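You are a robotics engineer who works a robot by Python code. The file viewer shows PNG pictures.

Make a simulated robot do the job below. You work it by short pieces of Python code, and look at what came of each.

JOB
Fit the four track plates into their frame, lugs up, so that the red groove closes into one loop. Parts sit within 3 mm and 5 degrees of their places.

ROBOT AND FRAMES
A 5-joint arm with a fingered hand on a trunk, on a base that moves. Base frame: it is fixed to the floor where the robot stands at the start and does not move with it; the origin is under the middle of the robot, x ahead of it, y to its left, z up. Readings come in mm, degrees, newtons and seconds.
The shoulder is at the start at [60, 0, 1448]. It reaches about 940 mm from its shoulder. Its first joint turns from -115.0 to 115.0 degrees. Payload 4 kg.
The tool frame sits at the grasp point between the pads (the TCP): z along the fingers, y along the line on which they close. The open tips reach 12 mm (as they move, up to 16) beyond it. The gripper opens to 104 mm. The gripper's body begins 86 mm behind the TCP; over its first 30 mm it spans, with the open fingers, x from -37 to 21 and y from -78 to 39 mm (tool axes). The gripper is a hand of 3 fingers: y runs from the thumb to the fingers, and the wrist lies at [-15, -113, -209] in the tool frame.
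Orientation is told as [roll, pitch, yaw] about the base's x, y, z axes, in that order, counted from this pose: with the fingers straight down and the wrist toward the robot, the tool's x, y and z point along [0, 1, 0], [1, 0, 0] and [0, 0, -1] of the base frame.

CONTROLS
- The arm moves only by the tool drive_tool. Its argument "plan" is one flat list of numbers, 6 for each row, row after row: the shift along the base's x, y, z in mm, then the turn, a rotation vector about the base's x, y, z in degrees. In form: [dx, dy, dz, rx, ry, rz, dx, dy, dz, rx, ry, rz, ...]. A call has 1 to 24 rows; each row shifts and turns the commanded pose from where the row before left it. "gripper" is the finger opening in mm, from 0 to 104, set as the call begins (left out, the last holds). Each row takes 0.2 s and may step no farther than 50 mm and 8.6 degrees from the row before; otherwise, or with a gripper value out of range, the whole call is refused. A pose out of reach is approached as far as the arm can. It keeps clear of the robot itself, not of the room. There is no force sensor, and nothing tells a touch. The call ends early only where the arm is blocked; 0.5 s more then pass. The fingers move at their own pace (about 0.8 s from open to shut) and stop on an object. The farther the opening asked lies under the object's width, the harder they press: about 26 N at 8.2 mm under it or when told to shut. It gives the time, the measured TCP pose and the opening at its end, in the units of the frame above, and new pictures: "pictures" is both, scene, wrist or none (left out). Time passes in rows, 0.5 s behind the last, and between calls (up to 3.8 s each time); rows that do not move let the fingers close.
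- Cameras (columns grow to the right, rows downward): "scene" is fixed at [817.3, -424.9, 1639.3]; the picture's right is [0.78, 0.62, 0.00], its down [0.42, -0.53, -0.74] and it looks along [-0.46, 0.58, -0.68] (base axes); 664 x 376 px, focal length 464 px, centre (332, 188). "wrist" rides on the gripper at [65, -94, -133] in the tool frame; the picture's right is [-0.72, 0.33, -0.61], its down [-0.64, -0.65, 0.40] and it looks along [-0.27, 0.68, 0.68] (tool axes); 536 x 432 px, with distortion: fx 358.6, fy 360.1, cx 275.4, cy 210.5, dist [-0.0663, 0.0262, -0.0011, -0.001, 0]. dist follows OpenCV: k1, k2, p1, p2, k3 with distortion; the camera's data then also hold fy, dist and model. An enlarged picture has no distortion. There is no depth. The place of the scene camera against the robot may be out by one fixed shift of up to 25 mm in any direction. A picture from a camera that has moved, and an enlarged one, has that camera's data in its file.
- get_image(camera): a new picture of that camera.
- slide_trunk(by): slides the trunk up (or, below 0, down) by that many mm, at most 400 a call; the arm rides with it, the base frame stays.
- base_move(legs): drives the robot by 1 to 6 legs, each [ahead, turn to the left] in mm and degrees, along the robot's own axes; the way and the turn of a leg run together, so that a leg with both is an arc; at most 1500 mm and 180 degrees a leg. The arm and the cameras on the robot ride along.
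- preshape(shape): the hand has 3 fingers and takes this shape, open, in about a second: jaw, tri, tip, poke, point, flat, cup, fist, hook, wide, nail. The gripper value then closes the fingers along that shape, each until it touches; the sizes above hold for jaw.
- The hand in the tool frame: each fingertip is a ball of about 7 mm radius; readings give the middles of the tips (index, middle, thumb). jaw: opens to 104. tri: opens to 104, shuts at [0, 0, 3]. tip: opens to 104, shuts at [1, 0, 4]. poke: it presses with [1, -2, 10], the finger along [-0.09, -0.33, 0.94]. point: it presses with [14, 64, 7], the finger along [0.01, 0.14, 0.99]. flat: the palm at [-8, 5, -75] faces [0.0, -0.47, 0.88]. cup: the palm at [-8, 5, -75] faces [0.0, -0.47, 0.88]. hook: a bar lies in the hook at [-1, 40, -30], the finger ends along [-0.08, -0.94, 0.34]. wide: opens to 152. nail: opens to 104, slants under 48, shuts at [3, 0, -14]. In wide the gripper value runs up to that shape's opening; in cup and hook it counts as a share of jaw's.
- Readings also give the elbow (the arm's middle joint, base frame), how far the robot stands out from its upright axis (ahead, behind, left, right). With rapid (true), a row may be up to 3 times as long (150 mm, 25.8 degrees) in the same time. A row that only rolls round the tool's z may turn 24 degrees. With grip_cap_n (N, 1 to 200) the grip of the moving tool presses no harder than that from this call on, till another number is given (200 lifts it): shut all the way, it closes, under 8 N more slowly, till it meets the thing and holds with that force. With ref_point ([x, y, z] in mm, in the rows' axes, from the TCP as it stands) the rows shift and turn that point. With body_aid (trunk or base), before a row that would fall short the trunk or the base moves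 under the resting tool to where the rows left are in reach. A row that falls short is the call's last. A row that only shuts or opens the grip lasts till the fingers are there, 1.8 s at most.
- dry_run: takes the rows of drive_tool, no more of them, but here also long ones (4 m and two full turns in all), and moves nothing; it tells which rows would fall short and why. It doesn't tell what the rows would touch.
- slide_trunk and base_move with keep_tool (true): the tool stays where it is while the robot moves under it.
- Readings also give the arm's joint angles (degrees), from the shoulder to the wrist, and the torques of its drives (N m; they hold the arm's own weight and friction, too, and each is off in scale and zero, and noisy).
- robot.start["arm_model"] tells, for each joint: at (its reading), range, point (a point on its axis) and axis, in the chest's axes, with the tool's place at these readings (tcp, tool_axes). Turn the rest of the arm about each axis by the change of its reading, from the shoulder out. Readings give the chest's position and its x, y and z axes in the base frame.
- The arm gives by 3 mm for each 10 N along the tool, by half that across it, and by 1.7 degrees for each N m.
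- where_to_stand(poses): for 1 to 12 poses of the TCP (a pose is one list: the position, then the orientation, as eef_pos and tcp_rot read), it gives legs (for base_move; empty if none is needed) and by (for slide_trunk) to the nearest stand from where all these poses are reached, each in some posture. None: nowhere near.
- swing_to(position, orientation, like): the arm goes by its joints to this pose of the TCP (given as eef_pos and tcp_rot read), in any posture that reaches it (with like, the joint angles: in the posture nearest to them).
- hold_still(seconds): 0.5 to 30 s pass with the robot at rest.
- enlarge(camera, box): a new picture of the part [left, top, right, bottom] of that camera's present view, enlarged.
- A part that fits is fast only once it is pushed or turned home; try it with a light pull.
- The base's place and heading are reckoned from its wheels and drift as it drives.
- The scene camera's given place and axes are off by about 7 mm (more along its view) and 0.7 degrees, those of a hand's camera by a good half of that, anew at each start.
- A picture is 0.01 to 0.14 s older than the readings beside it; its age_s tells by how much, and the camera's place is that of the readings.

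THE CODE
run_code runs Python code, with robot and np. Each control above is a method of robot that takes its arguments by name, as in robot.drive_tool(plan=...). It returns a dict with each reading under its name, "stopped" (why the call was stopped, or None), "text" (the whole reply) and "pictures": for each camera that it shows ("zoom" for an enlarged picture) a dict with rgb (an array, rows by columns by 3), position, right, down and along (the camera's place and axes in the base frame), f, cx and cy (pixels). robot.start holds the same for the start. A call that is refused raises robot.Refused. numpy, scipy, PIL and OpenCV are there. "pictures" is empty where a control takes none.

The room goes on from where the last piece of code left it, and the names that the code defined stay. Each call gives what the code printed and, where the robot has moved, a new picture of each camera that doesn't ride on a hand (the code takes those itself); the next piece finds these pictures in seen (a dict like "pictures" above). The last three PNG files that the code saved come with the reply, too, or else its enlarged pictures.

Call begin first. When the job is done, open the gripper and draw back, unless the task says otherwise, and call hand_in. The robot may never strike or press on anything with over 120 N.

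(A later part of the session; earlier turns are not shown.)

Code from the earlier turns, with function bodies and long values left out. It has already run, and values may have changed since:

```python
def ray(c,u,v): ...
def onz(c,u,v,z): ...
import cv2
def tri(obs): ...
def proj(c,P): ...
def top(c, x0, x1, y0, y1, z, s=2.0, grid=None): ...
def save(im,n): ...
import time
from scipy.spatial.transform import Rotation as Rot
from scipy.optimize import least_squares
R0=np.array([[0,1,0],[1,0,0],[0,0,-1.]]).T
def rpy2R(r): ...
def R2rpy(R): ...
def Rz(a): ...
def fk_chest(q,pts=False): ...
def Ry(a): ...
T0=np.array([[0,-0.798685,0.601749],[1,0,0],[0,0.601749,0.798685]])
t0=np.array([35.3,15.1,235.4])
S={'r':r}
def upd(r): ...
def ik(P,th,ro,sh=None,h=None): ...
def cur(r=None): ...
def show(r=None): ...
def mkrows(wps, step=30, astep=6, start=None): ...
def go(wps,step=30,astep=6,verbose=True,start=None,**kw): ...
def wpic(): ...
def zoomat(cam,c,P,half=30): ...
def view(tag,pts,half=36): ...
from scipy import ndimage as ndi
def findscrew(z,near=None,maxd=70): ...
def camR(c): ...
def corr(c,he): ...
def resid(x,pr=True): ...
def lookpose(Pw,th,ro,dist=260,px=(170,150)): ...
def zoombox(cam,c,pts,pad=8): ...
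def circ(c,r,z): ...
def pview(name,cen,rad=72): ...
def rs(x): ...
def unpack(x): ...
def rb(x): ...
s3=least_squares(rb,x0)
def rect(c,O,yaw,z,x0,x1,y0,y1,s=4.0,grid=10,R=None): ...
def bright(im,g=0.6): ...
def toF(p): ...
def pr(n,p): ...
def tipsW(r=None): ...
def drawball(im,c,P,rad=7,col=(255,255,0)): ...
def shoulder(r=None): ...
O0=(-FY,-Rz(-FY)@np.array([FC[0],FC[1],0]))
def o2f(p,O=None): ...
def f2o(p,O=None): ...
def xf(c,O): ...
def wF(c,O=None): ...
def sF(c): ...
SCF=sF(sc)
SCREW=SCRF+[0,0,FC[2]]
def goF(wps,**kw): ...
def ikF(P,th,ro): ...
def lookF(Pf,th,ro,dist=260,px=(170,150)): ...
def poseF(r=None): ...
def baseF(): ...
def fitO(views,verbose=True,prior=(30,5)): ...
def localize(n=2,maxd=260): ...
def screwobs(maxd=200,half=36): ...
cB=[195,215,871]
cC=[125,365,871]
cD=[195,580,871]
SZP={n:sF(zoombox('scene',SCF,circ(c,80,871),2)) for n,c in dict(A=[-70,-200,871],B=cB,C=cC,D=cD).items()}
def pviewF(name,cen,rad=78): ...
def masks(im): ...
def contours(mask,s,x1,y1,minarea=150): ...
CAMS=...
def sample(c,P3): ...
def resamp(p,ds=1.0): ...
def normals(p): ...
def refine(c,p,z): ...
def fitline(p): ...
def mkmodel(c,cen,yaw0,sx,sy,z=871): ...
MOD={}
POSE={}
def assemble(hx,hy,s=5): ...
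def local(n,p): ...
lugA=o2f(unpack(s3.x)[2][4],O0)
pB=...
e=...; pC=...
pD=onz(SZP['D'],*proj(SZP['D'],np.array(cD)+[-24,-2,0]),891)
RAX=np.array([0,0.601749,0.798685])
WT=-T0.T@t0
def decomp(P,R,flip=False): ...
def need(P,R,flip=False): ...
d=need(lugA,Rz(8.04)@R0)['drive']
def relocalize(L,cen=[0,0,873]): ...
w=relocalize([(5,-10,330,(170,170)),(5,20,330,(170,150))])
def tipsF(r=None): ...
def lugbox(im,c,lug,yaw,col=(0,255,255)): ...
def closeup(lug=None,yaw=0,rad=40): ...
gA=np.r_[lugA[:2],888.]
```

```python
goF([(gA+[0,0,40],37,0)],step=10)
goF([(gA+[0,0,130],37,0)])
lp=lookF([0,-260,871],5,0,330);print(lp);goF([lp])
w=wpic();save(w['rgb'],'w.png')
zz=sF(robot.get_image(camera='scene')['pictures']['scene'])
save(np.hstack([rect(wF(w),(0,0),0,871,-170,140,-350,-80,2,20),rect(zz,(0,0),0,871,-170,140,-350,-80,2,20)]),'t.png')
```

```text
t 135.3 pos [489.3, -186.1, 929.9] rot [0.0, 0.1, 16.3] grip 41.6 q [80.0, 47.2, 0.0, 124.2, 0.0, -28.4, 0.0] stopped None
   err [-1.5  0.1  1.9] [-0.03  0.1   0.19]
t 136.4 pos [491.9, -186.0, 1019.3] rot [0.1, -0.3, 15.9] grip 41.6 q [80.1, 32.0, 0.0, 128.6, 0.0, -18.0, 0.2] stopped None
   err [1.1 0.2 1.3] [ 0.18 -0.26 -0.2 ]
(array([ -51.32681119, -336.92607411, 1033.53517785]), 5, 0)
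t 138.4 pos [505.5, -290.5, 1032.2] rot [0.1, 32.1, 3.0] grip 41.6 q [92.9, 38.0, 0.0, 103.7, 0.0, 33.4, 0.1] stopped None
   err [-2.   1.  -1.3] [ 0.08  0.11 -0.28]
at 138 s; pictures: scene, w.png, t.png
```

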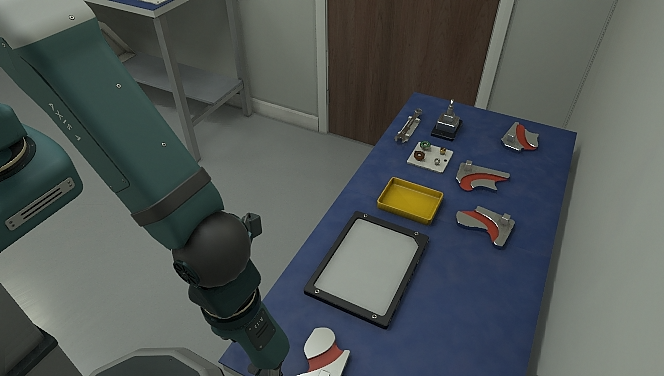

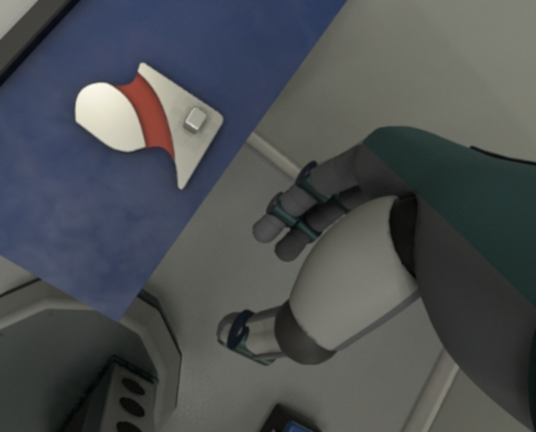

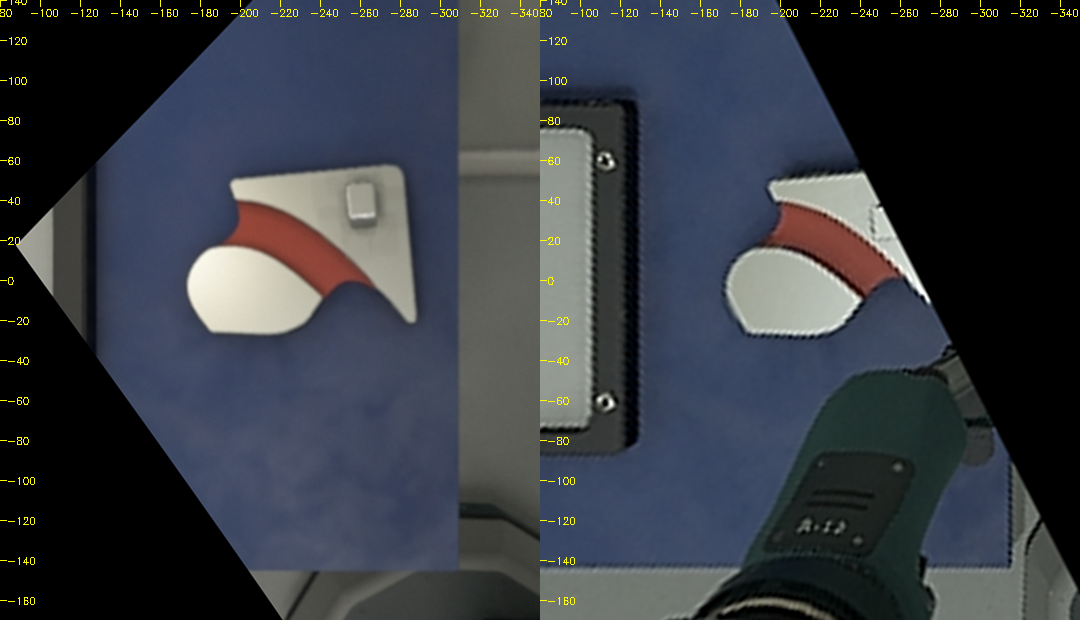

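```python
LUG=dict(A=np.array([-21.3,21.6,20.]),B=np.array([20,-20.3,20.]),C=np.array([20.2,20.1,20.]),D=np.array([-21.8,-26.8,20.]))
def prepmodel(n):
    M=MOD[n];p=np.vstack(M['cs']);nr=np.vstack([normals(ndi.gaussian_filter1d(c,1.0,axis=0,mode='wrap')) for c in M['cs']])
    M['p']=np.c_[p,np.zeros(len(p))];M['n']=np.c_[nr,np.zeros(len(p))]
for n in 'ABCD': prepmodel(n)
def PR(x): return Rot.from_rotvec([x[4],x[5],0],degrees=True).as_matrix()@Rz(x[3])
def plateP(n,x,p): return (p-LUG[n]*[1,1,0])@PR(x).T+x[:3]     # x: lug foot xyz, yaw, tilt about Fx, tilt about Fy
def edgesearch(c,P,N,rng,thr=0.16):
    ts=np.arange(-rng-0.5,rng+0.51,0.1);Q=P[:,None,:]+ts[None,:,None]*N[:,None,:];col=sample(c,Q)
    valid=(col>=0).all(axis=(1,2));col=np.maximum(col,0)
    g=np.log(col[...,1]+8);k=5
    d=np.zeros_like(g);d[:,k:-k]=g[:,:-2*k]-g[:,2*k:]
    ins=np.roll(col,8,axis=1);sm=ins.sum(2)+1e-3
    okin=(np.abs(ins[...,0]-ins[...,1])/sm<0.05)&((ins[...,0]-ins[...,2])/sm>-0.03)&(sm>150)
    sc_=d*okin*np.exp(-0.5*(ts/(1.2*rng))**2)
    j=sc_.argmax(1);good=valid&(sc_.max(1)>thr)&(j>k)&(j<len(ts)-k-1)
    gr=-np.gradient(g,axis=1);win=np.abs(np.arange(len(ts))[None]-j[:,None])<=7
    gw=gr*win;gw=np.maximum(gw-0.5*gw.max(1,keepdims=True),0);o=(gw*ts).sum(1)/(gw.sum(1)+1e-9)
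    return proj(c,P+o[:,None]*N),good
def fitplate(n,x0,scs=(),wrs=(),sig=(30,30,0.01,20,0.01,0.01),screws=(),rngs=(5,3,1.5,1,0.8),wsig=(0.9,0.13),verbose=True,xp=None):
    # scs: fixed cams in F; wrs: wrist cams in F (one shared pose correction); screws: (cam in F,i,uv)
    M=MOD[n];x=np.r_[x0,np.zeros(6)];sig=np.array(sig,float);xp=np.array(x0 if xp is None else xp,float)
    def cams(x): return list(scs)+[corr(c,x[6:]) for c in wrs]
    for c in list(scs)+list(wrs): c.setdefault('_f',cv2.GaussianBlur(c['rgb'].astype(np.float32),(0,0),0.7))
    for rng in rngs:
        P=plateP(n,x,M['p']);N=M['n']@PR(x).T;T=np.cross(PR(x)[:,2],N);dat=[]
        for c in cams(x):
            uv,good=edgesearch(c,P,N,rng)
            t=proj(c,P+0.5*T)-proj(c,P-0.5*T);t/=np.linalg.norm(t,axis=1)[:,None];nn=np.c_[t[:,1],-t[:,0]]
            scl=((P-c['position'])@c['along'])/c['f']
            dat.append((good,uv[good],nn[good]*scl[good,None]))
        cs_=max(0.15,rng/5)
        def edge_res(x):
            P=plateP(n,x,M['p']);return [((proj(c,P[g])-uv)*nn).sum(1) for c,(g,uv,nn) in zip(cams(x),dat)]
        def f(x):
            e=np.concatenate(edge_res(x));e=np.sign(e)*cs_*np.sqrt(np.log1p((e/cs_)**2))/0.5
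            so=[(proj(corr(c,x[6:]),SCREW[i])-uv)/0.7 for c,i,uv in screws]
            return np.r_[e,(x[:6]-xp)/sig,x[6:9]/wsig[0],x[9:]/wsig[1],np.ravel(so)]
        s=least_squares(f,x,x_scale=np.r_[np.minimum(sig,1),[wsig[0]]*3,[wsig[1]]*3],diff_step=None);x=s.x
    er=edge_res(x);sd=np.sqrt(np.diag(np.linalg.inv(s.jac.T@s.jac)))
    if verbose: print(n,'pose',x[:6].round(2),'sd',sd[:6].round(2),'inl',[(int((abs(e)<0.4).sum()),len(e),round(float(np.median(abs(e))),2) if len(e) else 0) for e in er],'of',len(M['p']),'cam',x[6:].round(2))
    S['fitcams']=cams(x);S['fitx']=x
    return x[:6]
def overlay(n,x,cams=None,name='t.png',H=560,extra=None):
    ims=[]
    for c in cams or S['fitcams']:
        k=H/c['rgb'].shape[0];im=cv2.resize(bright(c['rgb'],.75),None,fx=k,fy=k,interpolation=cv2.INTER_CUBIC)
        for nn_,xx,col in [(n,x,(0,255,0))]+(extra or []):
            for p in proj(c,plateP(nn_,xx,MOD[nn_]['p'][::2])): cv2.circle(im,tuple(((p*k-.5)*16).astype(int).tolist()),12,col,-1,cv2.LINE_AA,4)
        ims.append(im)
    save(np.hstack(ims),name)
def x_from(n): o,yw=POSE[n];return np.r_[o+Rz(yw)@(LUG[n]*[1,1,0]),yw,0,0]
X={n:x_from(n) for n in 'ABCD'};print(X)
def platezoom(n,x,cam,c=None):
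    pts=plateP(n,x,MOD[n]['p'][::5])
    if cam=='scene': return sF(zoombox('scene',SCF,pts,6))
    return wF(zoombox('wrist',wF(c or wpic()),pts,14))
x0=np.array([35,-259,871,5,0,0.])
zs=platezoom('A',x0,'scene');zw=platezoom('A',x0,'wrist')
t_=time.time();X['A']=fitplate('A',x0,[zs],[zw]);print(time.time()-t_);overlay('A',X['A'])
```

```text
{'A': array([ -52.98546303, -230.88490964,  871.        ,    8.04016003,    0.        ,    0.        ]), 'B': array([222.74023393, 233.92215685, 871.        , -97.01218732,   0.        ,   0.        ]), 'C': array([101.35292195, 380.83516592, 871.        , -85.18620166,   0.        ,   0.        ]), 'D': array([171.92031761, 547.79591511, 871.        , 169.91239077,   0.        ,   0.        ])}
A pose [  34.66 -261.49  871.      5.44    0.      0.  ] sd [0.09 0.12 0.01 0.1  0.01 0.01] inl [(291, 327, 0.11), (443, 462, 0.08)] of 462 cam [-0.31  0.07 -0.18  0.02  0.02 -0.06]
0.459460973739624
at 138 s; pictures: t.png
```

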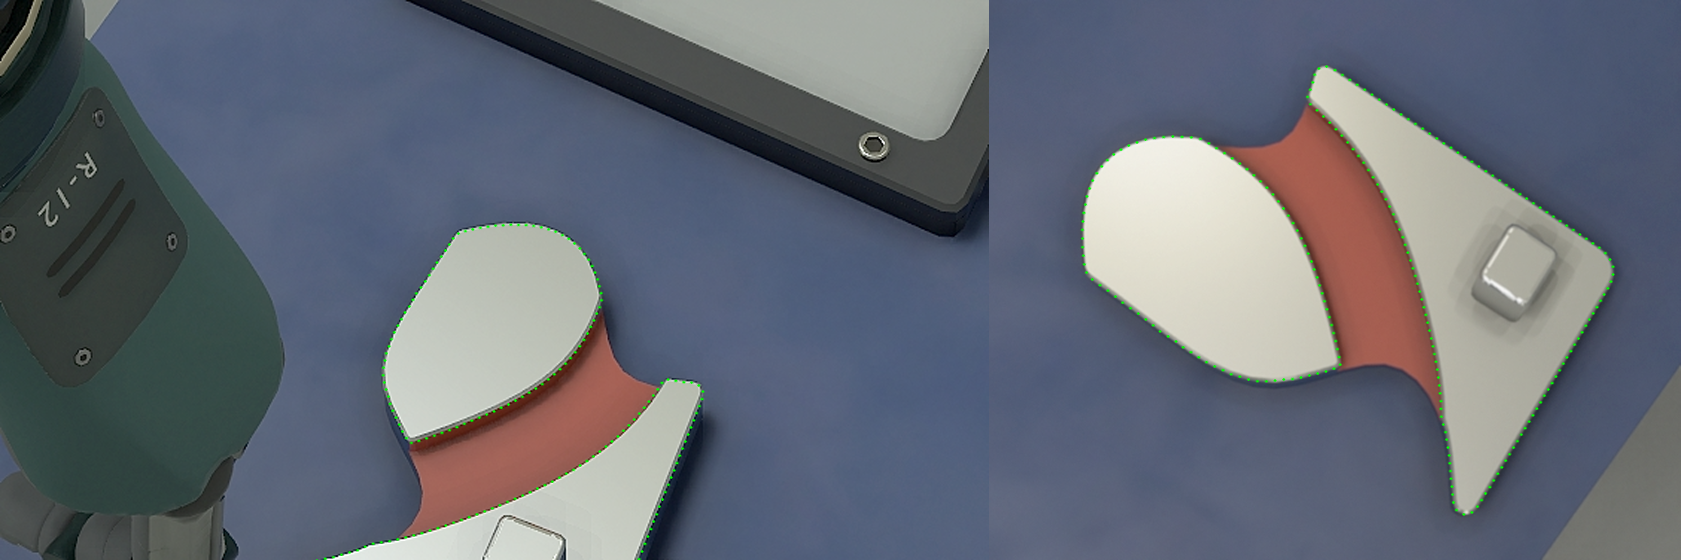

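```python
gA=np.r_[X['A'][:2],888.];RA=Rz(X['A'][3])@R0
nd=need(gA,RA);print(nd)
r=upd(robot.base_move(legs=[[float(nd['drive']),0]]));print(need(gA,RA),baseF())
goF([(gA+[0,0,110],37,0),(gA+[0,0,45],37,0)])
goF([(gA+[0,0,25],37,0)],step=10)
zs=platezoom('A',X['A'],'scene');zw=platezoom('A',X['A'],'wrist')
xa=fitplate('A',X['A'],[zs],[zw]);overlay('A',xa)
closeup(xa[:3]+[0,0,20],xa[3]);print(poseF()[0],R2rpy(poseF()[1]))
```

```text
{'drive': np.float64(-16.2), 'rad': 450, 'th': np.float64(37.0), 'ro': np.float64(-0.0), 'az': np.float64(5.44), 'q1': np.float64(82.9)}
{'drive': np.float64(-2.8), 'rad': 449, 'th': np.float64(37.0), 'ro': np.float64(-0.0), 'az': np.float64(5.44), 'q1': np.float64(82.9)} (array([-525.80989676, -386.95304425, 1280.2       ]), np.float64(88.30298138684962), array([-524.03304285, -326.9793601 , 1280.2       ]))
t 141.7 pos [582.9, -205.7, 934.0] rot [-0.1, 0.0, 13.1] grip 41.6 q [83.0, 51.6, 0.0, 107.6, 0.0, -16.2, 0.1] stopped None
   err [ 0.6 -0.7  1. ] [-0.1  -0.02  0.08]
t 142.5 pos [582.4, -206.0, 912.8] rot [0.0, 0.0, 13.1] grip 41.6 q [82.9, 54.7, 0.0, 106.3, 0.0, -18.0, 0.1] stopped None
   err [ 0.1 -1.  -0.2] [-0.    0.   -0.22]
A pose [  35.48 -260.76  871.      5.48    0.     -0.  ] sd [0.21 0.25 0.01 0.15 0.01 0.01] inl [(58, 66, 0.1), (425, 440, 0.06)] of 462 cam [ 1.36 -0.42  1.08 -0.04  0.02 -0.04]
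[  34.62939204 -262.45636331  912.8       ] [0.         0.         5.22603225]
at 143 s; pictures: scene, t.png, z.png
```

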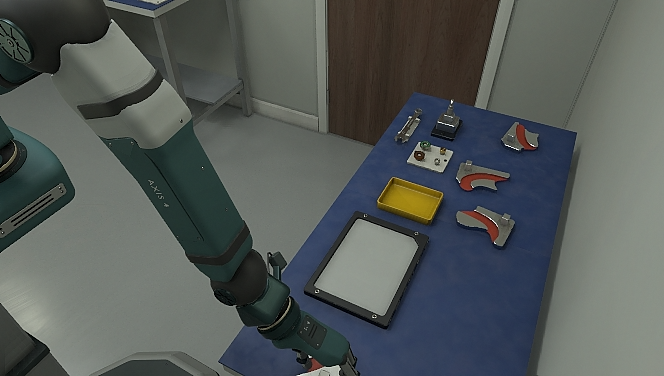

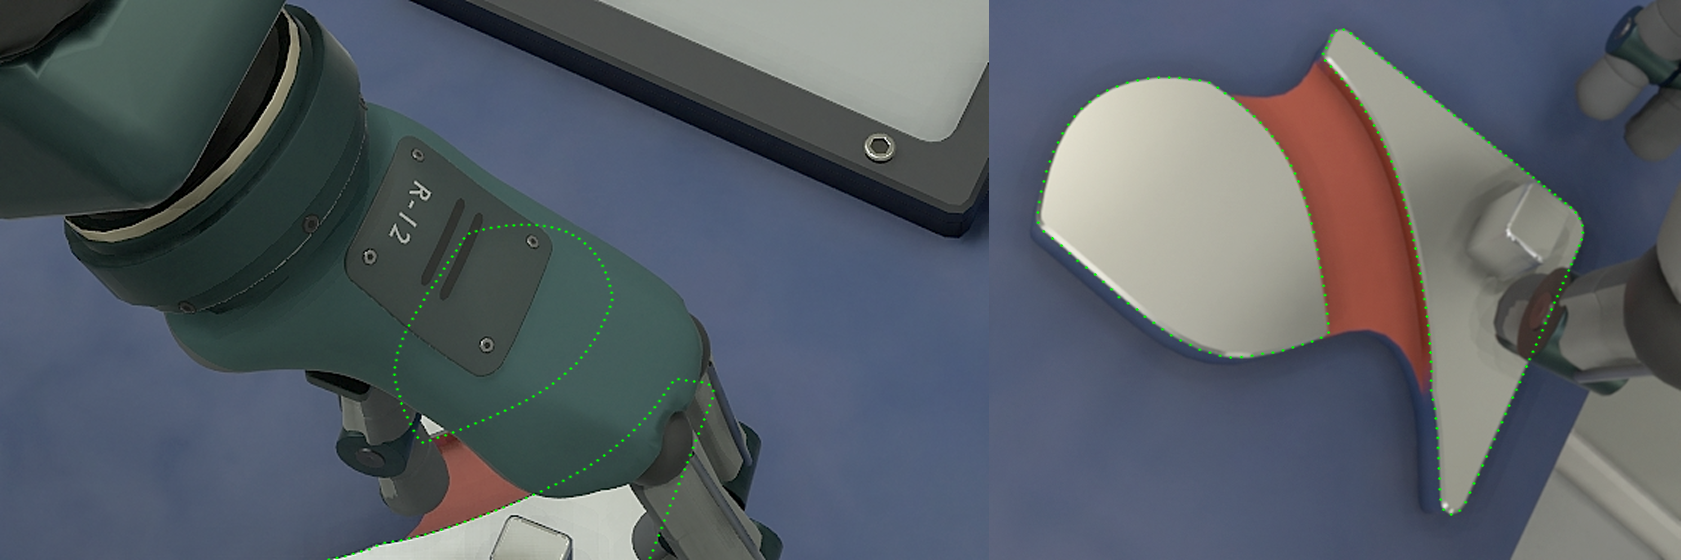

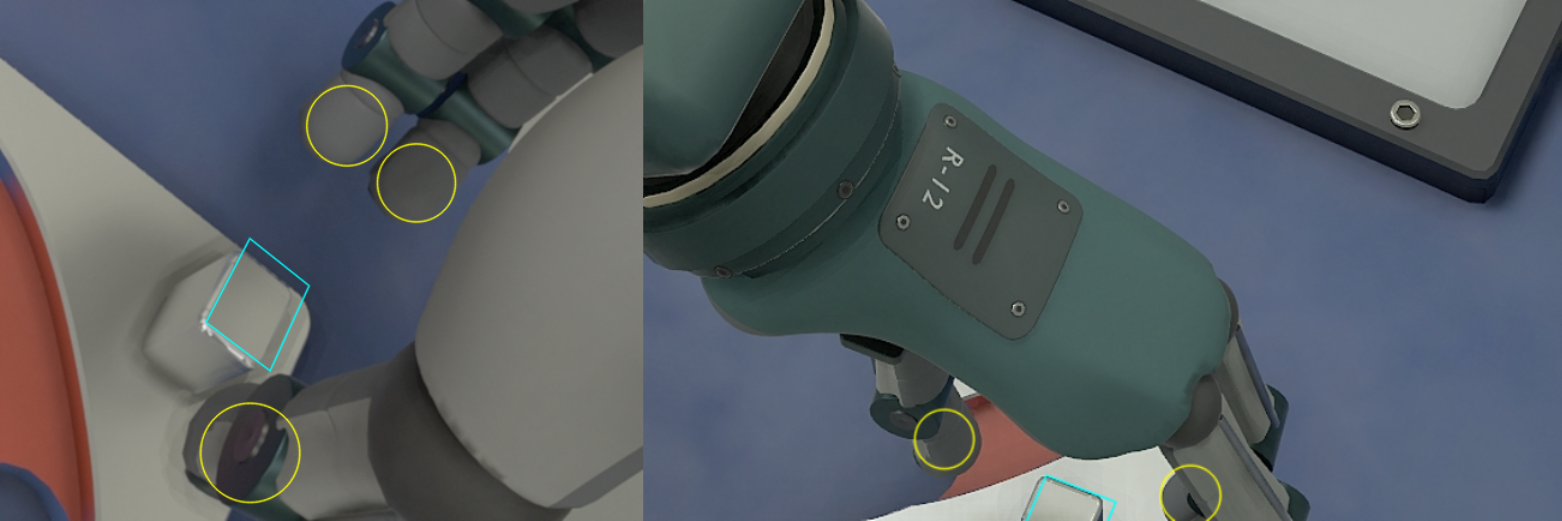

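```python
gA=np.r_[(X['A'][:2]+xa[:2])/2,887.5]
goF([(gA,37,0)],step=8)
zw=platezoom('A',X['A'],'wrist');xa=fitplate('A',X['A'],[],[zw],wsig=(0.01,0.01));print(poseF()[0],'lug-tcp',xa[:2]-poseF()[0][:2])
closeup(xa[:3]+[0,0,20],xa[3]);
```

```text
t 143.7 pos [582.0, -203.7, 887.3] rot [0.2, 0.0, 13.1] grip 41.6 q [82.8, 58.7, 0.0, 104.2, 0.0, -19.8, 0.3] stopped None
   err [-0.7  0.9 -0.2] [ 0.19  0.05 -0.26]
A pose [  34.98 -260.42  871.      5.54    0.     -0.  ] sd [0.1  0.11 0.01 0.1  0.01 0.01] inl [(392, 416, 0.15)] of 462 cam [-0.  0.  0. -0. -0. -0.]
[  34.54825066 -260.12325035  887.3       ] lug-tcp [ 0.43276096 -0.29629219]
at 144 s; pictures: scene, z.png
```

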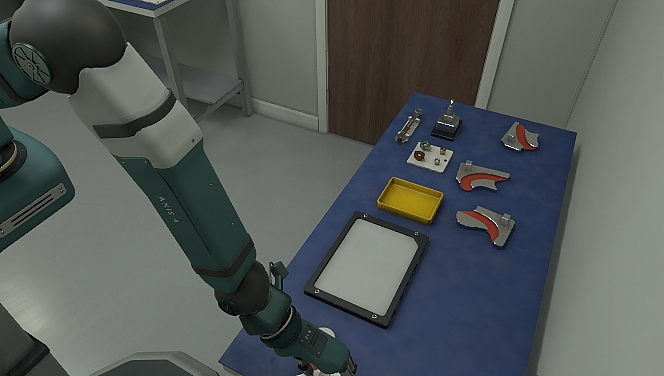

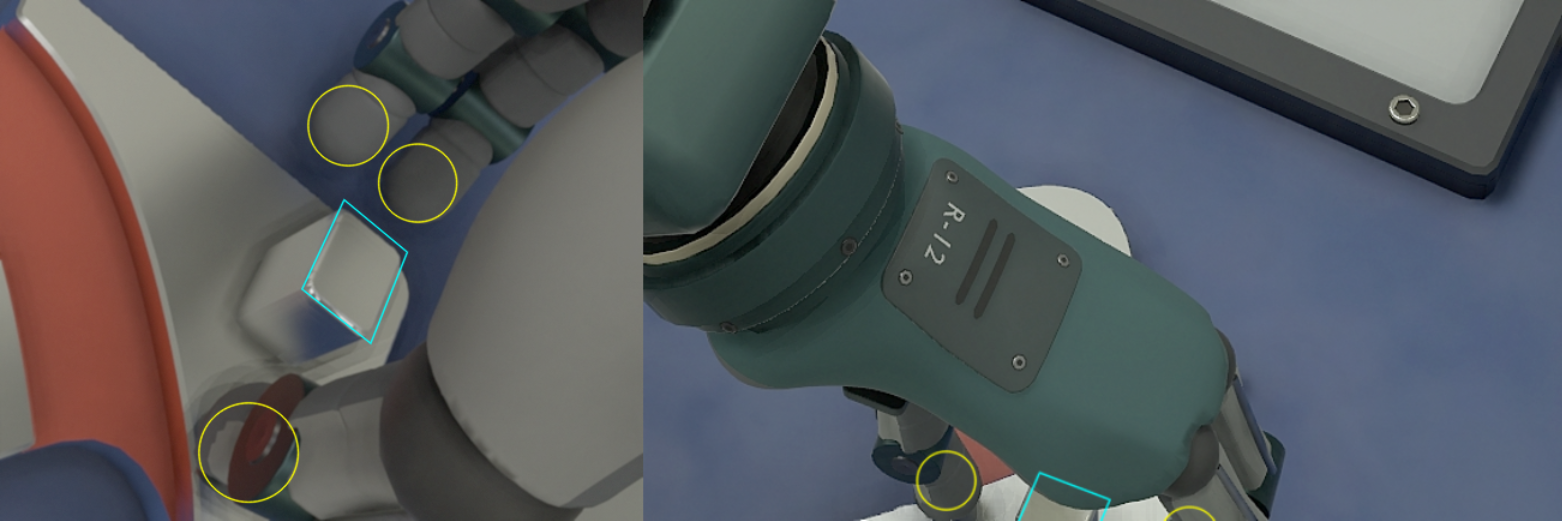

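```python
def grip(g,n=5,**kw):
    r=upd(robot.drive_tool(plan=[0]*(6*n),gripper=g,**kw));print('grip',r['grip_width'],r['fingertips'],r['stopped']);return r
FREE=(5,5,5,5,5,5)
zw0=platezoom('A',xa,'wrist');x_open=fitplate('A',xa,[],[zw0],sig=FREE,wsig=(0.01,0.01))
grip(24,4);grip(6,6)
zw=platezoom('A',xa,'wrist');x_cl=fitplate('A',xa,[],[zw],sig=FREE,wsig=(0.01,0.01));print(poseF()[0])
goF([(gA+[0,0,15],37,0)],step=5);print(S['r']['fingertips'])
zw=platezoom('A',xa+[0,0,15,0,0,0],'wrist');x_up=fitplate('A',x_cl+[0,0,14,0,0,0],[],[zw],sig=FREE,wsig=(0.01,0.01),rngs=(8,5,3,1.5,1,.8));overlay('A',x_up);print(poseF()[0])
closeup();
```

```text
A pose [  34.58 -260.37  871.86    5.42   -0.11   -0.3 ] sd [0.13 0.09 0.16 0.11 0.21 0.15] inl [(405, 418, 0.06)] of 462 cam [-0.  0.  0.  0. -0.  0.]
grip 22.5 [[7.7, 19.6, 3.9], [-8.6, 19.1, 4.0], [-0.1, -20.9, 2.9]] None
grip 10.0 [[8.7, 13.3, 3.7], [-8.8, 9.8, 2.4], [-0.3, -9.0, 2.2]] None
A pose [  39.34 -257.72  871.04   15.55   -0.12   -0.3 ] sd [0.12 0.11 0.16 0.12 0.22 0.2 ] inl [(397, 406, 0.07)] of 462 cam [ 0.  0. -0. -0.  0.  0.]
[  33.87487191 -261.34249646  886.9       ]
t 148.9 pos [583.0, -203.4, 901.4] rot [-0.1, 0.1, 13.5] grip 6.5 q [82.8, 56.3, 0.0, 105.3, 0.0, -18.6, -0.1] stopped None
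   err [ 0.3  1.2 -1.1] [-0.12  0.08  0.15]
[[8.9, 12.1, 3.8], [-9.2, 10.2, 3.1], [-0.6, -10.1, 3.2]]
A pose [  41.9  -258.78  886.18   21.81   -7.24   -6.35] sd [0.12 0.11 0.2  0.13 0.33 0.24] inl [(372, 403, 0.08)] of 462 cam [-0.  0. -0. -0. -0.  0.]
[  35.57992082 -259.96307331  901.4       ]
at 149 s; pictures: scene, t.png, z.png
```

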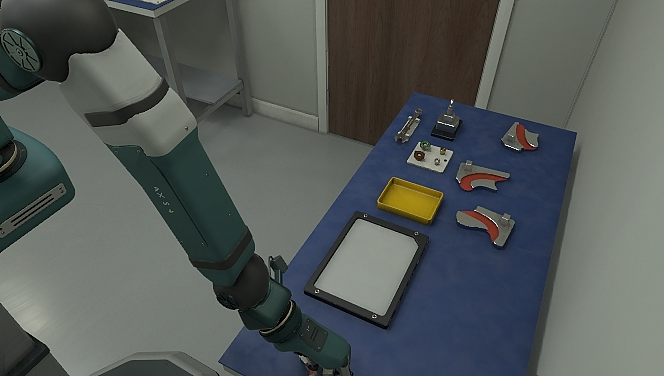

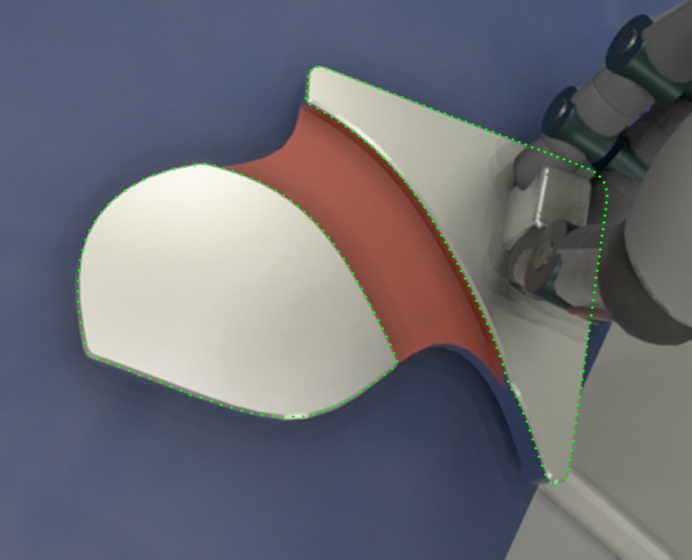

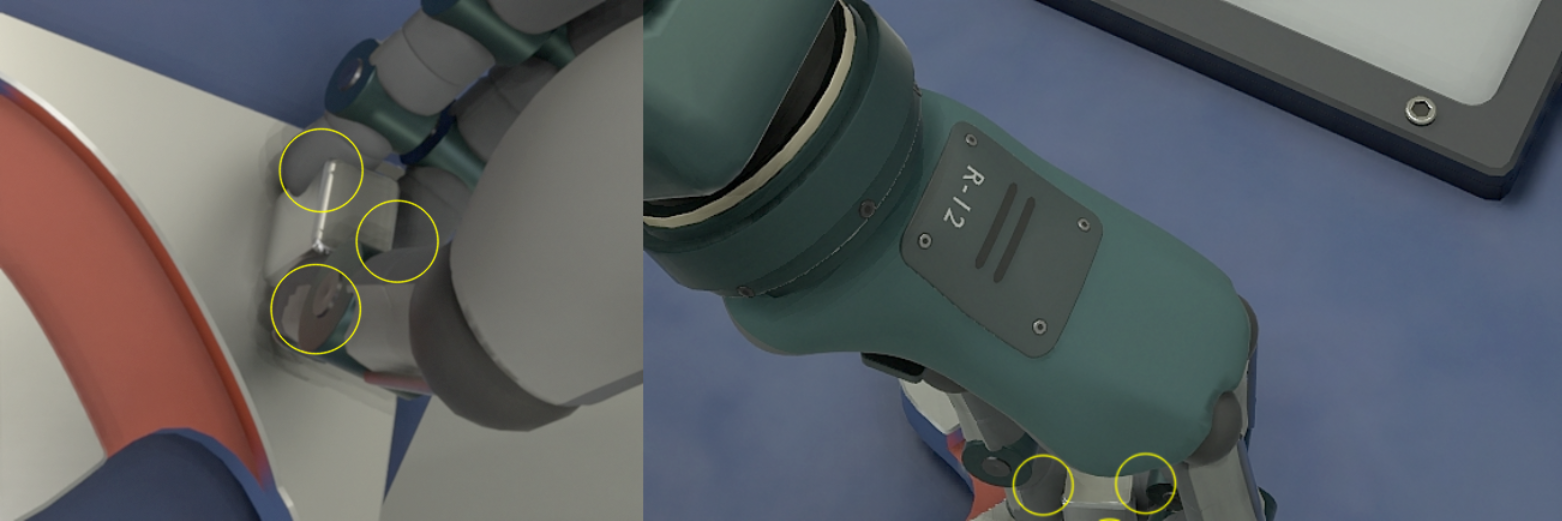

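```python
T=tipsF();w=wpic();m=T.mean(0)+[5,0,3]
zw=wF(zoombox('wrist',wF(w),circ(m,24,m[2])))
zs=sF(robot.enlarge(camera='scene',box=[280,330,361,376])['pictures']['zoom'])
a1=bright(zw['rgb'],.55);b1=bright(zs['rgb'],.6)
goF([(gA,37,0)],step=5)
zw=platezoom('A',x_cl,'wrist');x_dn=fitplate('A',x_cl,[],[zw],sig=FREE,wsig=(0.01,0.01),rngs=(8,8,5,3,1.5,1,.8))
grip(20,5)
zw=platezoom('A',x_dn,'wrist');x_dn=fitplate('A',x_dn,[],[zw],sig=FREE,wsig=(0.01,0.01))
grip(44,5)
zw=platezoom('A',x_dn,'wrist');x_dn=fitplate('A',x_dn,[],[zw],sig=FREE,wsig=(0.01,0.01));overlay('A',x_dn)
save(cv2.resize(a1,None,fx=1.6,fy=1.6,interpolation=cv2.INTER_CUBIC),'z.png');save(b1,'w.png')
```

```text
t 150.0 pos [583.0, -204.2, 889.3] rot [-0.1, 0.2, 13.4] grip 7.0 q [82.9, 58.4, 0.0, 104.2, 0.0, -19.5, -0.2] stopped None
   err [0.3 0.4 1.8] [-0.14  0.18  0.05]
A pose [  41.03 -258.07  871.88   22.15    0.04   -1.06] sd [0.12 0.12 0.16 0.12 0.2  0.22] inl [(404, 408, 0.06)] of 462 cam [-0.  0. -0. -0. -0.  0.]
grip 19.9 [[8.2, 18.1, 3.6], [-9.2, 16.6, 4.2], [-0.1, -18.3, 3.6]] None
A pose [  40.22 -259.34  870.96   22.04   -0.11   -0.22] sd [0.12 0.1  0.15 0.11 0.19 0.19] inl [(408, 423, 0.06)] of 462 cam [ 0. -0. -0.  0.  0.  0.]
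grip 42.9 [[9.2, 29.0, 4.8], [-9.5, 28.5, 4.3], [0.0, -30.0, 2.9]] None
A pose [  40.11 -259.35  870.94   22.02   -0.12   -0.22] sd [0.11 0.09 0.14 0.09 0.17 0.17] inl [(397, 404, 0.06)] of 462 cam [ 0. -0.  0.  0.  0. -0.]
at 154 s; pictures: scene, t.png, z.png, w.png
```

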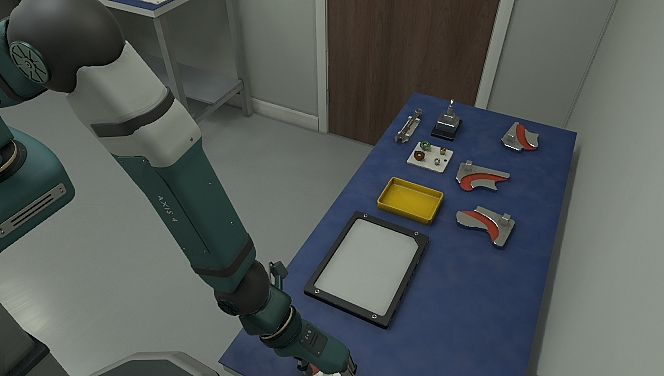

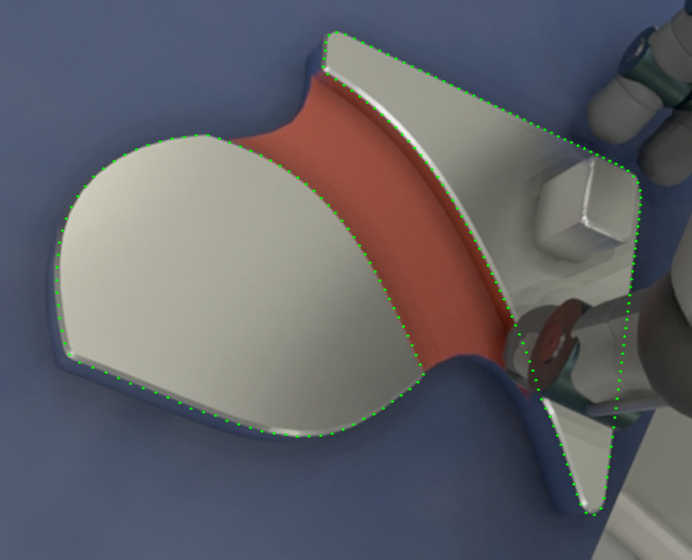

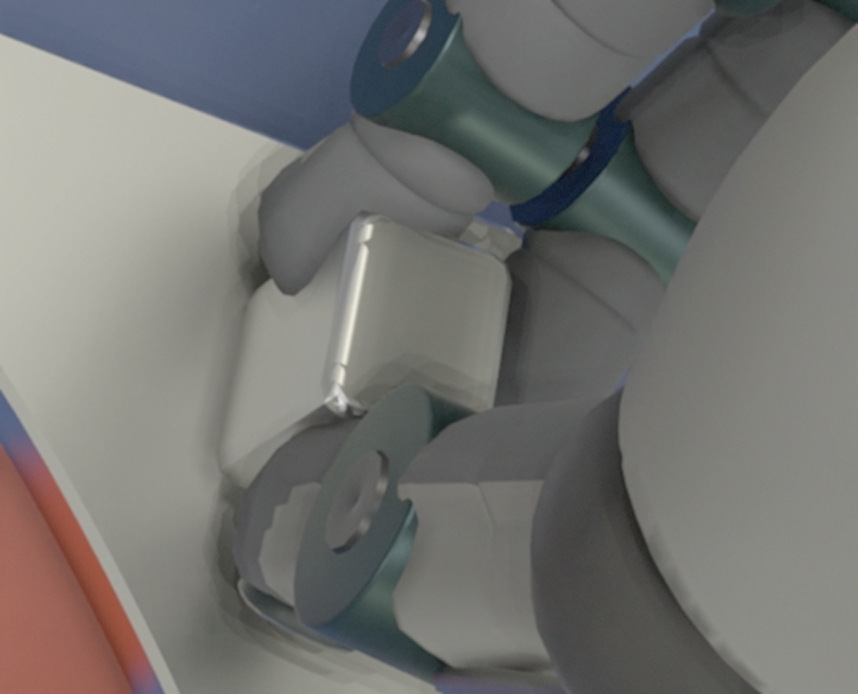

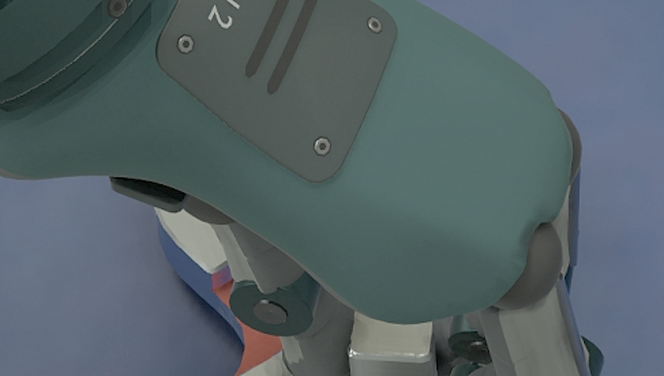

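```python
from scipy.optimize import brentq
def Rx(a): return Rot.from_euler('x',a,degrees=True).as_matrix()
def graspR(yaw,phi): return Rz(yaw)@Rx(phi)@R0
def planephi(C,yaw,off=(0,0,3.5),flip=False):
    def f(phi):
        R=graspR(yaw,phi);P=np.array(C)-R@np.array(off);th,ro,az,W=decomp(P,R,flip);sh=baseF()[2]
        return (np.degrees(np.arctan2(W[1]-sh[1],W[0]-sh[0]))-az+180)%360-180
    phi=brentq(f,-70,70);R=graspR(yaw,phi);P=np.array(C)-R@np.array(off);th,ro,az,W=decomp(P,R,flip)
    return P,th,ro,phi
def hang(n,x0,rngs=(8,5,3,1.5,1,.8)):
    zw=platezoom(n,x0,'wrist');return fitplate(n,x0,[],[zw],sig=FREE,wsig=(0.01,0.01),rngs=rngs)
def up(dz,step=10,**kw):
    P,th,ro=cur();return go([(P+[0,0,dz],th,ro)],step=step,**kw)
X['A']=np.r_[x_dn[:2],871,x_dn[3],0,0]
up(45)
upd(robot.preshape(shape='tip'));grip(44,5)
P,th,ro,phi=planephi(X['A'][:3]+[0,0,12],X['A'][3]);print(P,th,ro,phi)
goF([(P+[0,0,30],th,ro)]);xa=hang('A',X['A'])
goF([(P,th,ro)],step=8);xa=hang('A',X['A']);print('tips mid',tipsF()[[0,2]].mean(0))
closeup(xa[:3]+[0,0,20],xa[3]);
```

```text
t 155.5 pos [583.5, -206.7, 935.9] rot [-0.1, 0.1, 13.4] grip 43.1 q [83.0, 51.5, 0.0, 107.6, 0.0, -16.1, -0.2] stopped None
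   err [ 1.2 -0.7  1. ] [-0.    0.11 -0.  ]
grip 45.1 [[-0.2, 29.1, 2.9], [-9.4, -4.2, -47.4], [0.1, -29.4, 3.2]] None
[  39.8480934  -258.68772574  886.42692332] 38.55509293454124 -19.03527440757025 -11.72874560447705
t 159.7 pos [585.6, -199.1, 914.8] rot [-12.0, 0.0, 30.2] grip 45.1 q [81.3, 54.8, 0.0, 105.8, 0.0, -19.2, -19.3] stopped None
   err [-1.5  2.5 -1.6] [-0.23 -0.14  0.3 ]
A pose [  39.72 -259.29  870.97   22.08   -0.04   -0.35] sd [0.13 0.1  0.15 0.1  0.17 0.17] inl [(418, 434, 0.08)] of 462 cam [ 0. -0.  0.  0.  0. -0.]
t 161.0 pos [588.3, -202.6, 886.8] rot [-11.7, 0.0, 29.6] grip 45.1 q [81.6, 59.1, 0.0, 103.4, 0.0, -21.1, -19.0] stopped None
   err [ 1.2 -1.   0.4] [ 0.02  0.01 -0.29]
A pose [  40.81 -258.75  870.99   22.      0.07   -0.17] sd [0.14 0.12 0.15 0.13 0.17 0.18] inl [(398, 409, 0.09)] of 462 cam [-0.  0. -0. -0. -0. -0.]
tips mid [  41.04727613 -260.57226087  883.82350979]
at 161 s; pictures: scene, z.png
```

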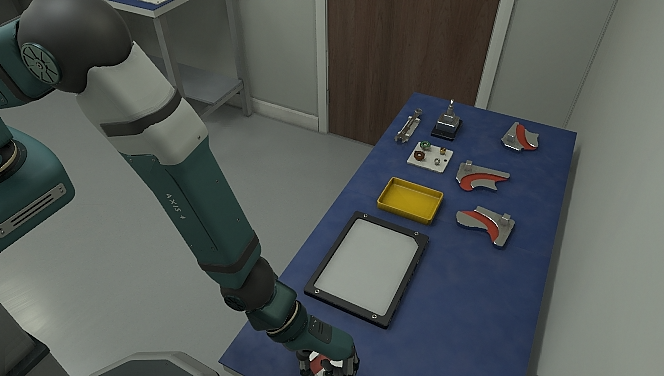

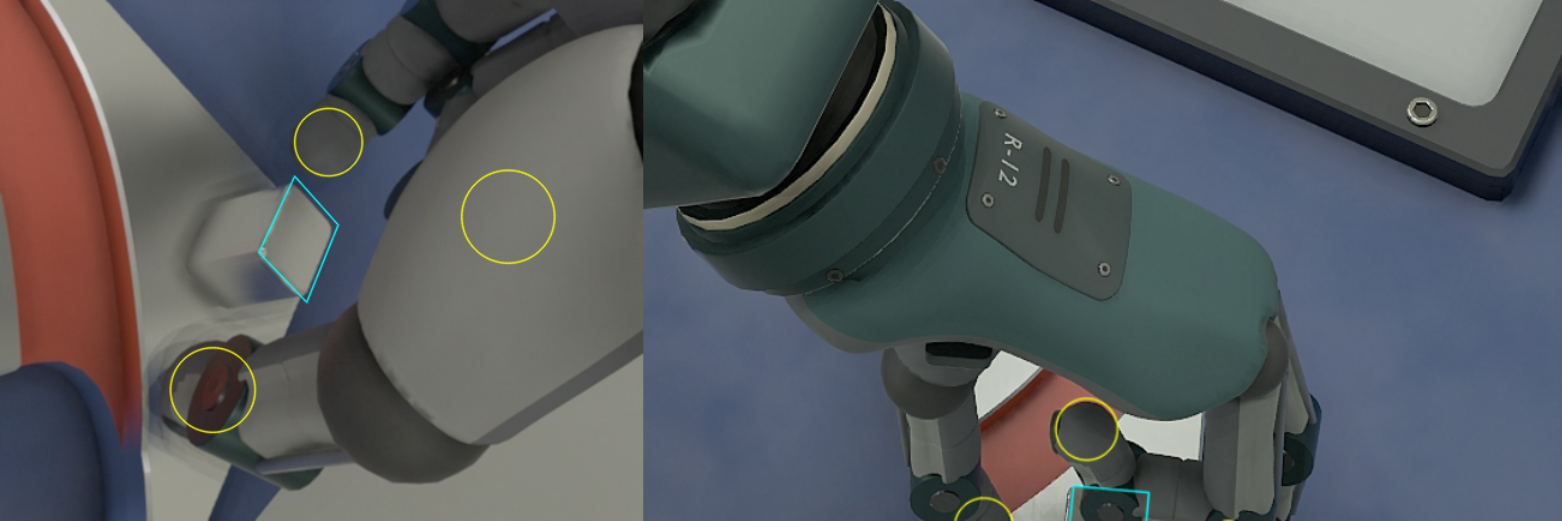

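```python
grip(24,4);x1=hang('A',xa);grip(6,6);x1=hang('A',x1)
up(8,4);x2=hang('A',x1+[0,0,7,0,0,0]);print(S['r']['grip_width'],S['r']['fingertips'])
up(10,4);x2=hang('A',x2+[0,0,9,0,0,0]);overlay('A',x2)
upd(robot.hold_still(seconds=3));x3=hang('A',x2)
closeup(rad=25);
```

```text
grip 21.4 [[-0.3, 18.8, 5.4], [-8.9, -3.0, -46.6], [0.0, -21.3, 3.8]] None
A pose [  41.29 -258.4   871.03   22.36    0.02   -0.25] sd [0.14 0.13 0.15 0.15 0.19 0.2 ] inl [(390, 402, 0.09)] of 462 cam [-0.  0. -0. -0. -0.  0.]
grip 10.3 [[0.5, 10.6, 3.5], [-7.6, -3.0, -57.8], [-0.1, -14.2, 2.9]] None
A pose [  40.2  -258.52  870.63   24.08   -0.     -0.34] sd [0.14 0.12 0.14 0.13 0.17 0.19] inl [(404, 417, 0.09)] of 462 cam [ 0. -0.  0.  0.  0.  0.]
t 165.6 pos [587.6, -201.7, 894.9] rot [-11.7, 0.0, 29.6] grip 10.3 q [81.5, 58.0, 0.0, 104.0, 0.0, -20.6, -19.0] stopped None
   err [0.8 0.2 0.4] [-0.01  0.05 -0.25]
A pose [  41.89 -259.28  880.21   23.52   -4.04   -2.86] sd [0.14 0.11 0.15 0.12 0.19 0.18] inl [(410, 419, 0.08)] of 462 cam [-0.  0.  0. -0. -0.  0.]
10.3 [[0.5, 10.6, 3.5], [-7.6, -3.0, -57.8], [-0.1, -14.2, 2.9]]
t 166.4 pos [588.5, -201.9, 904.4] rot [-11.7, -0.1, 29.6] grip 10.3 q [81.5, 56.4, 0.0, 104.9, 0.0, -20.0, -19.0] stopped None
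   err [ 0.9 -0.2 -0.5] [ 0.04 -0.03 -0.23]
A pose [  41.   -259.19  888.44   22.84   -9.52   -5.87] sd [0.14 0.12 0.17 0.14 0.25 0.18] inl [(410, 421, 0.08)] of 462 cam [ 0. -0.  0.  0. -0.  0.]
A pose [  41.28 -259.02  888.02   19.12   -9.23   -5.57] sd [0.15 0.12 0.19 0.15 0.24 0.17] inl [(406, 419, 0.09)] of 462 cam [ 0.  0. -0.  0. -0. -0.]
at 169 s; pictures: scene, t.png, z.png
```

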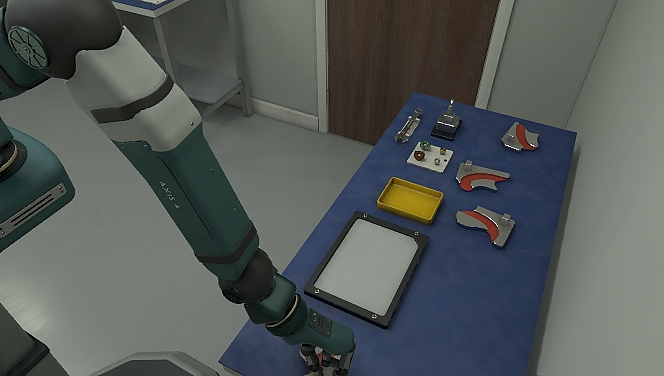

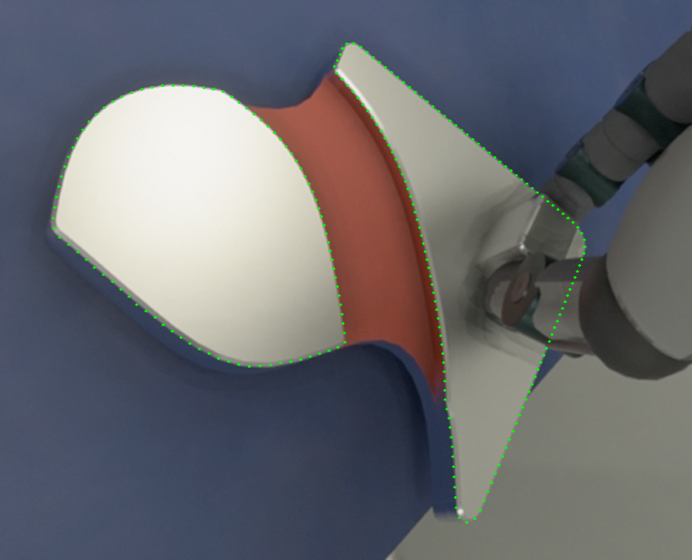

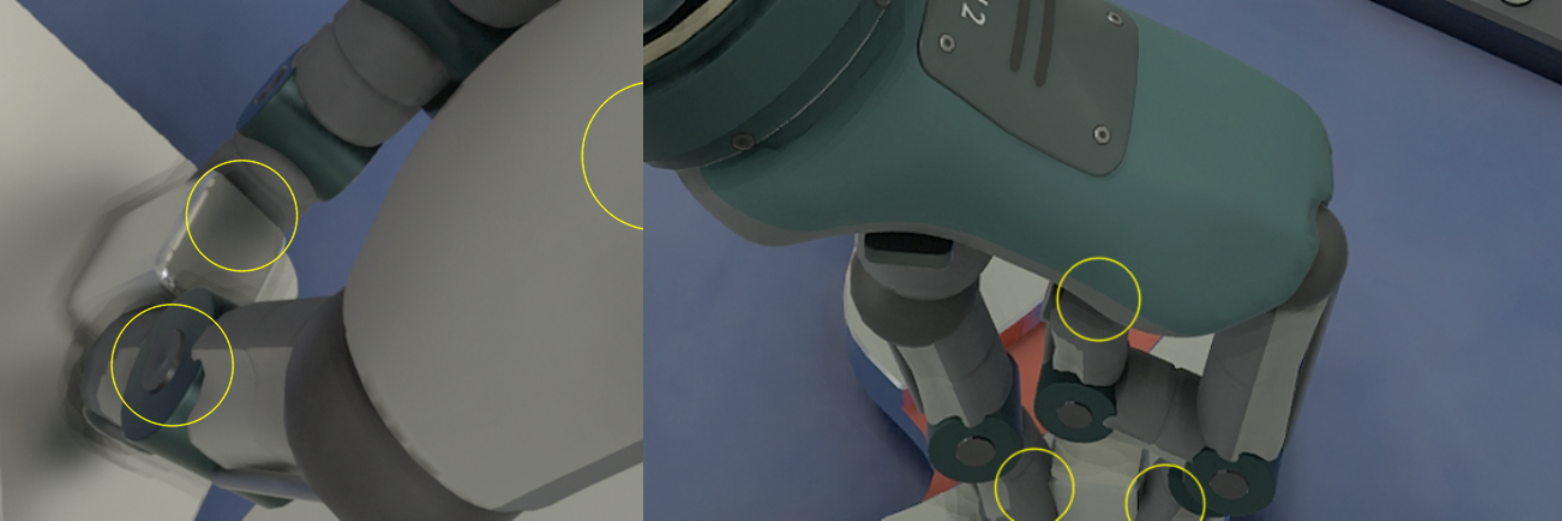

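```python
goF([(P,th,ro)],step=4)
grip(20,4);grip(44,4)
xa=hang('A',np.r_[x3[:2],871,x3[3],0,0]);X['A']=np.r_[xa[:2],871,xa[3],0,0]
up(60,15)
upd(robot.preshape(shape='jaw'));grip(40,5)
OFF=np.array([-2.3,0,3.5])
def graspplan(C,yaw,phi,off=OFF):
    R=graspR(yaw,phi);P=np.array(C)-R@off;return P,R
P,R=graspplan(X['A'][:3]+[0,0,12],X['A'][3],-36);nd=need(P,R);print(nd)
goF([([20,-260,1000],37,-30)])
r=upd(robot.base_move(legs=[[float(nd['drive']),0]]));print(need(P,R),baseF())
lp=lookF(X['A'][:3]+[-30,30,0],5,-20,320);print(ikF(*lp)[1:3])
```

```text
t 171.0 pos [585.4, -200.9, 886.8] rot [-12.0, 0.0, 30.2] grip 10.7 q [81.4, 59.1, 0.0, 103.7, 0.0, -21.3, -19.2] stopped None
   err [-1.7  0.7  0.4] [-0.23 -0.14  0.31]
grip 19.4 [[0.1, 17.1, 4.0], [-9.3, -4.4, -47.6], [-0.1, -18.6, 3.4]] None
grip 41.9 [[-0.2, 28.2, 5.0], [-9.3, -4.4, -47.6], [0.3, -30.1, 3.0]] None
A pose [  38.11 -256.15  871.49   20.78    0.06   -0.2 ] sd [0.14 0.11 0.14 0.12 0.17 0.17] inl [(396, 413, 0.08)] of 462 cam [ 0.  0.  0. -0.  0. -0.]
t 176.1 pos [585.8, -201.5, 947.0] rot [-12.0, -0.1, 30.2] grip 41.9 q [81.4, 49.9, 0.0, 108.1, 0.0, -16.7, -19.3] stopped None
   err [ 0.4 -0.4 -0.2] [-0.04 -0.14 -0.01]
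grip 40.1 [[7.0, 25.7, 4.2], [-10.5, 27.3, 4.3], [-0.4, -28.2, 2.8]] None
{'drive': np.float64(267.1), 'rad': 427, 'th': np.float64(49.75), 'ro': np.float64(-50.37), 'az': np.float64(-17.18), 'q1': np.float64(105.5)}
t 180.6 pos [568.5, -205.1, 999.9] rot [-17.5, 3.7, 39.1] grip 40.1 q [80.5, 40.6, 0.0, 113.4, 0.0, -11.0, -29.9] stopped None
   err [ 0.9  0.5 -0.1] [ 0.03  0.04 -0.17]
{'drive': np.float64(0.4), 'rad': 429, 'th': np.float64(49.75), 'ro': np.float64(-50.37), 'az': np.float64(-17.18), 'q1': np.float64(105.4)} (array([-520.18773796, -122.93402726, 1280.3       ]), np.float64(88.19351856815346), array([-518.29630844,  -62.96384722, 1280.3       ]))
(array([114.58604221,  46.12641123,   0.        ,  88.89102096,   0.        ,  39.98256781, -20.        ]), np.False_)
at 183 s; pictures: scene, 290_zoom.png
```

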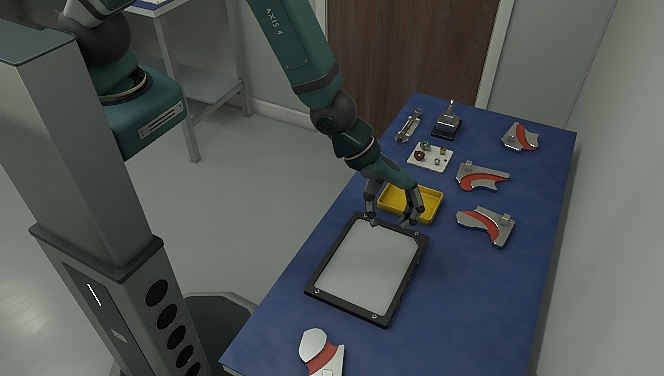

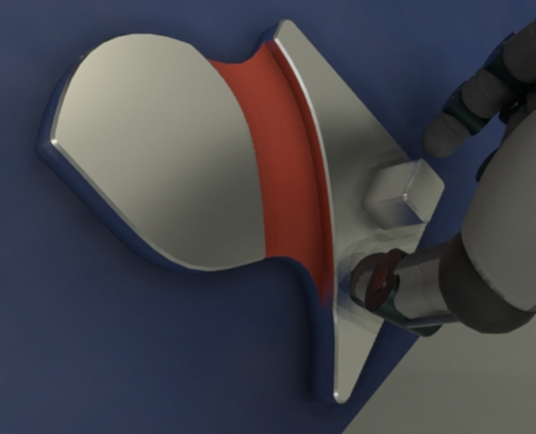

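```python
w=relocalize([(5,-20,330,(170,150)),(5,-45,330,(170,170))])
zs=platezoom('A',X['A'],'scene');X['A']=fitplate('A',X['A'],[zs],[])
P,th,ro,phi=planephi(X['A'][:3]+[0,0,12.5],X['A'][3],OFF);print(P,th,ro,phi)
goF([(P+[0,30,100],th-10,ro),(P+[0,0,50],th,ro),(P+[0,0,25],th,ro)])
xa=hang('A',X['A']);overlay('A',xa);closeup(xa[:3]+[0,0,20],xa[3]);print(tipsF())
```

```text
odo corr [1.88 2.51 0.01] sd [0.99 1.08 0.12] chi2 0.4 n [3]
odo corr [ 0.95  0.69 -0.04] sd [0.99 1.02 0.12] chi2 1.1 n [4]
odo corr [-0.47 -0.33  0.02] sd [0.7  0.74 0.09] chi2 2.2 n [3, 4]
base [array([-518.8, -121.3, 1280.4]), np.float64(88.2), array([-516.9,  -61.3, 1280.4])]
A pose [  39.08 -256.65  871.     21.07    0.      0.  ] sd [0.1  0.15 0.01 0.14 0.01 0.01] inl [(268, 318, 0.14)] of 462 cam [0. 0. 0. 0. 0. 0.]
[  37.66769239 -252.9803919   884.93644848] 50.13849450402811 -51.016139960350245 -36.63177815109421
t 190.5 pos [582.4, -198.9, 911.9] rot [-36.5, 0.3, 29.2] grip 40.1 q [105.5, 58.5, 0.0, 108.0, 0.0, -36.4, -51.3] stopped None
   err [0.2 0.4 2. ] [-0.03  0.33  0.24]
A pose [  36.89 -255.89  871.85   20.5    -0.11   -0.05] sd [0.2  0.18 0.14 0.13 0.11 0.16] inl [(404, 418, 0.09)] of 462 cam [ 0. -0.  0.  0.  0. -0.]
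[[  60.65306086 -240.32407173  904.22558076]
 [  67.32809366 -252.88398183  914.54607472]
 [  12.3253619  -264.66778447  910.03481168]]
at 190 s; pictures: scene, t.png, z.png
```

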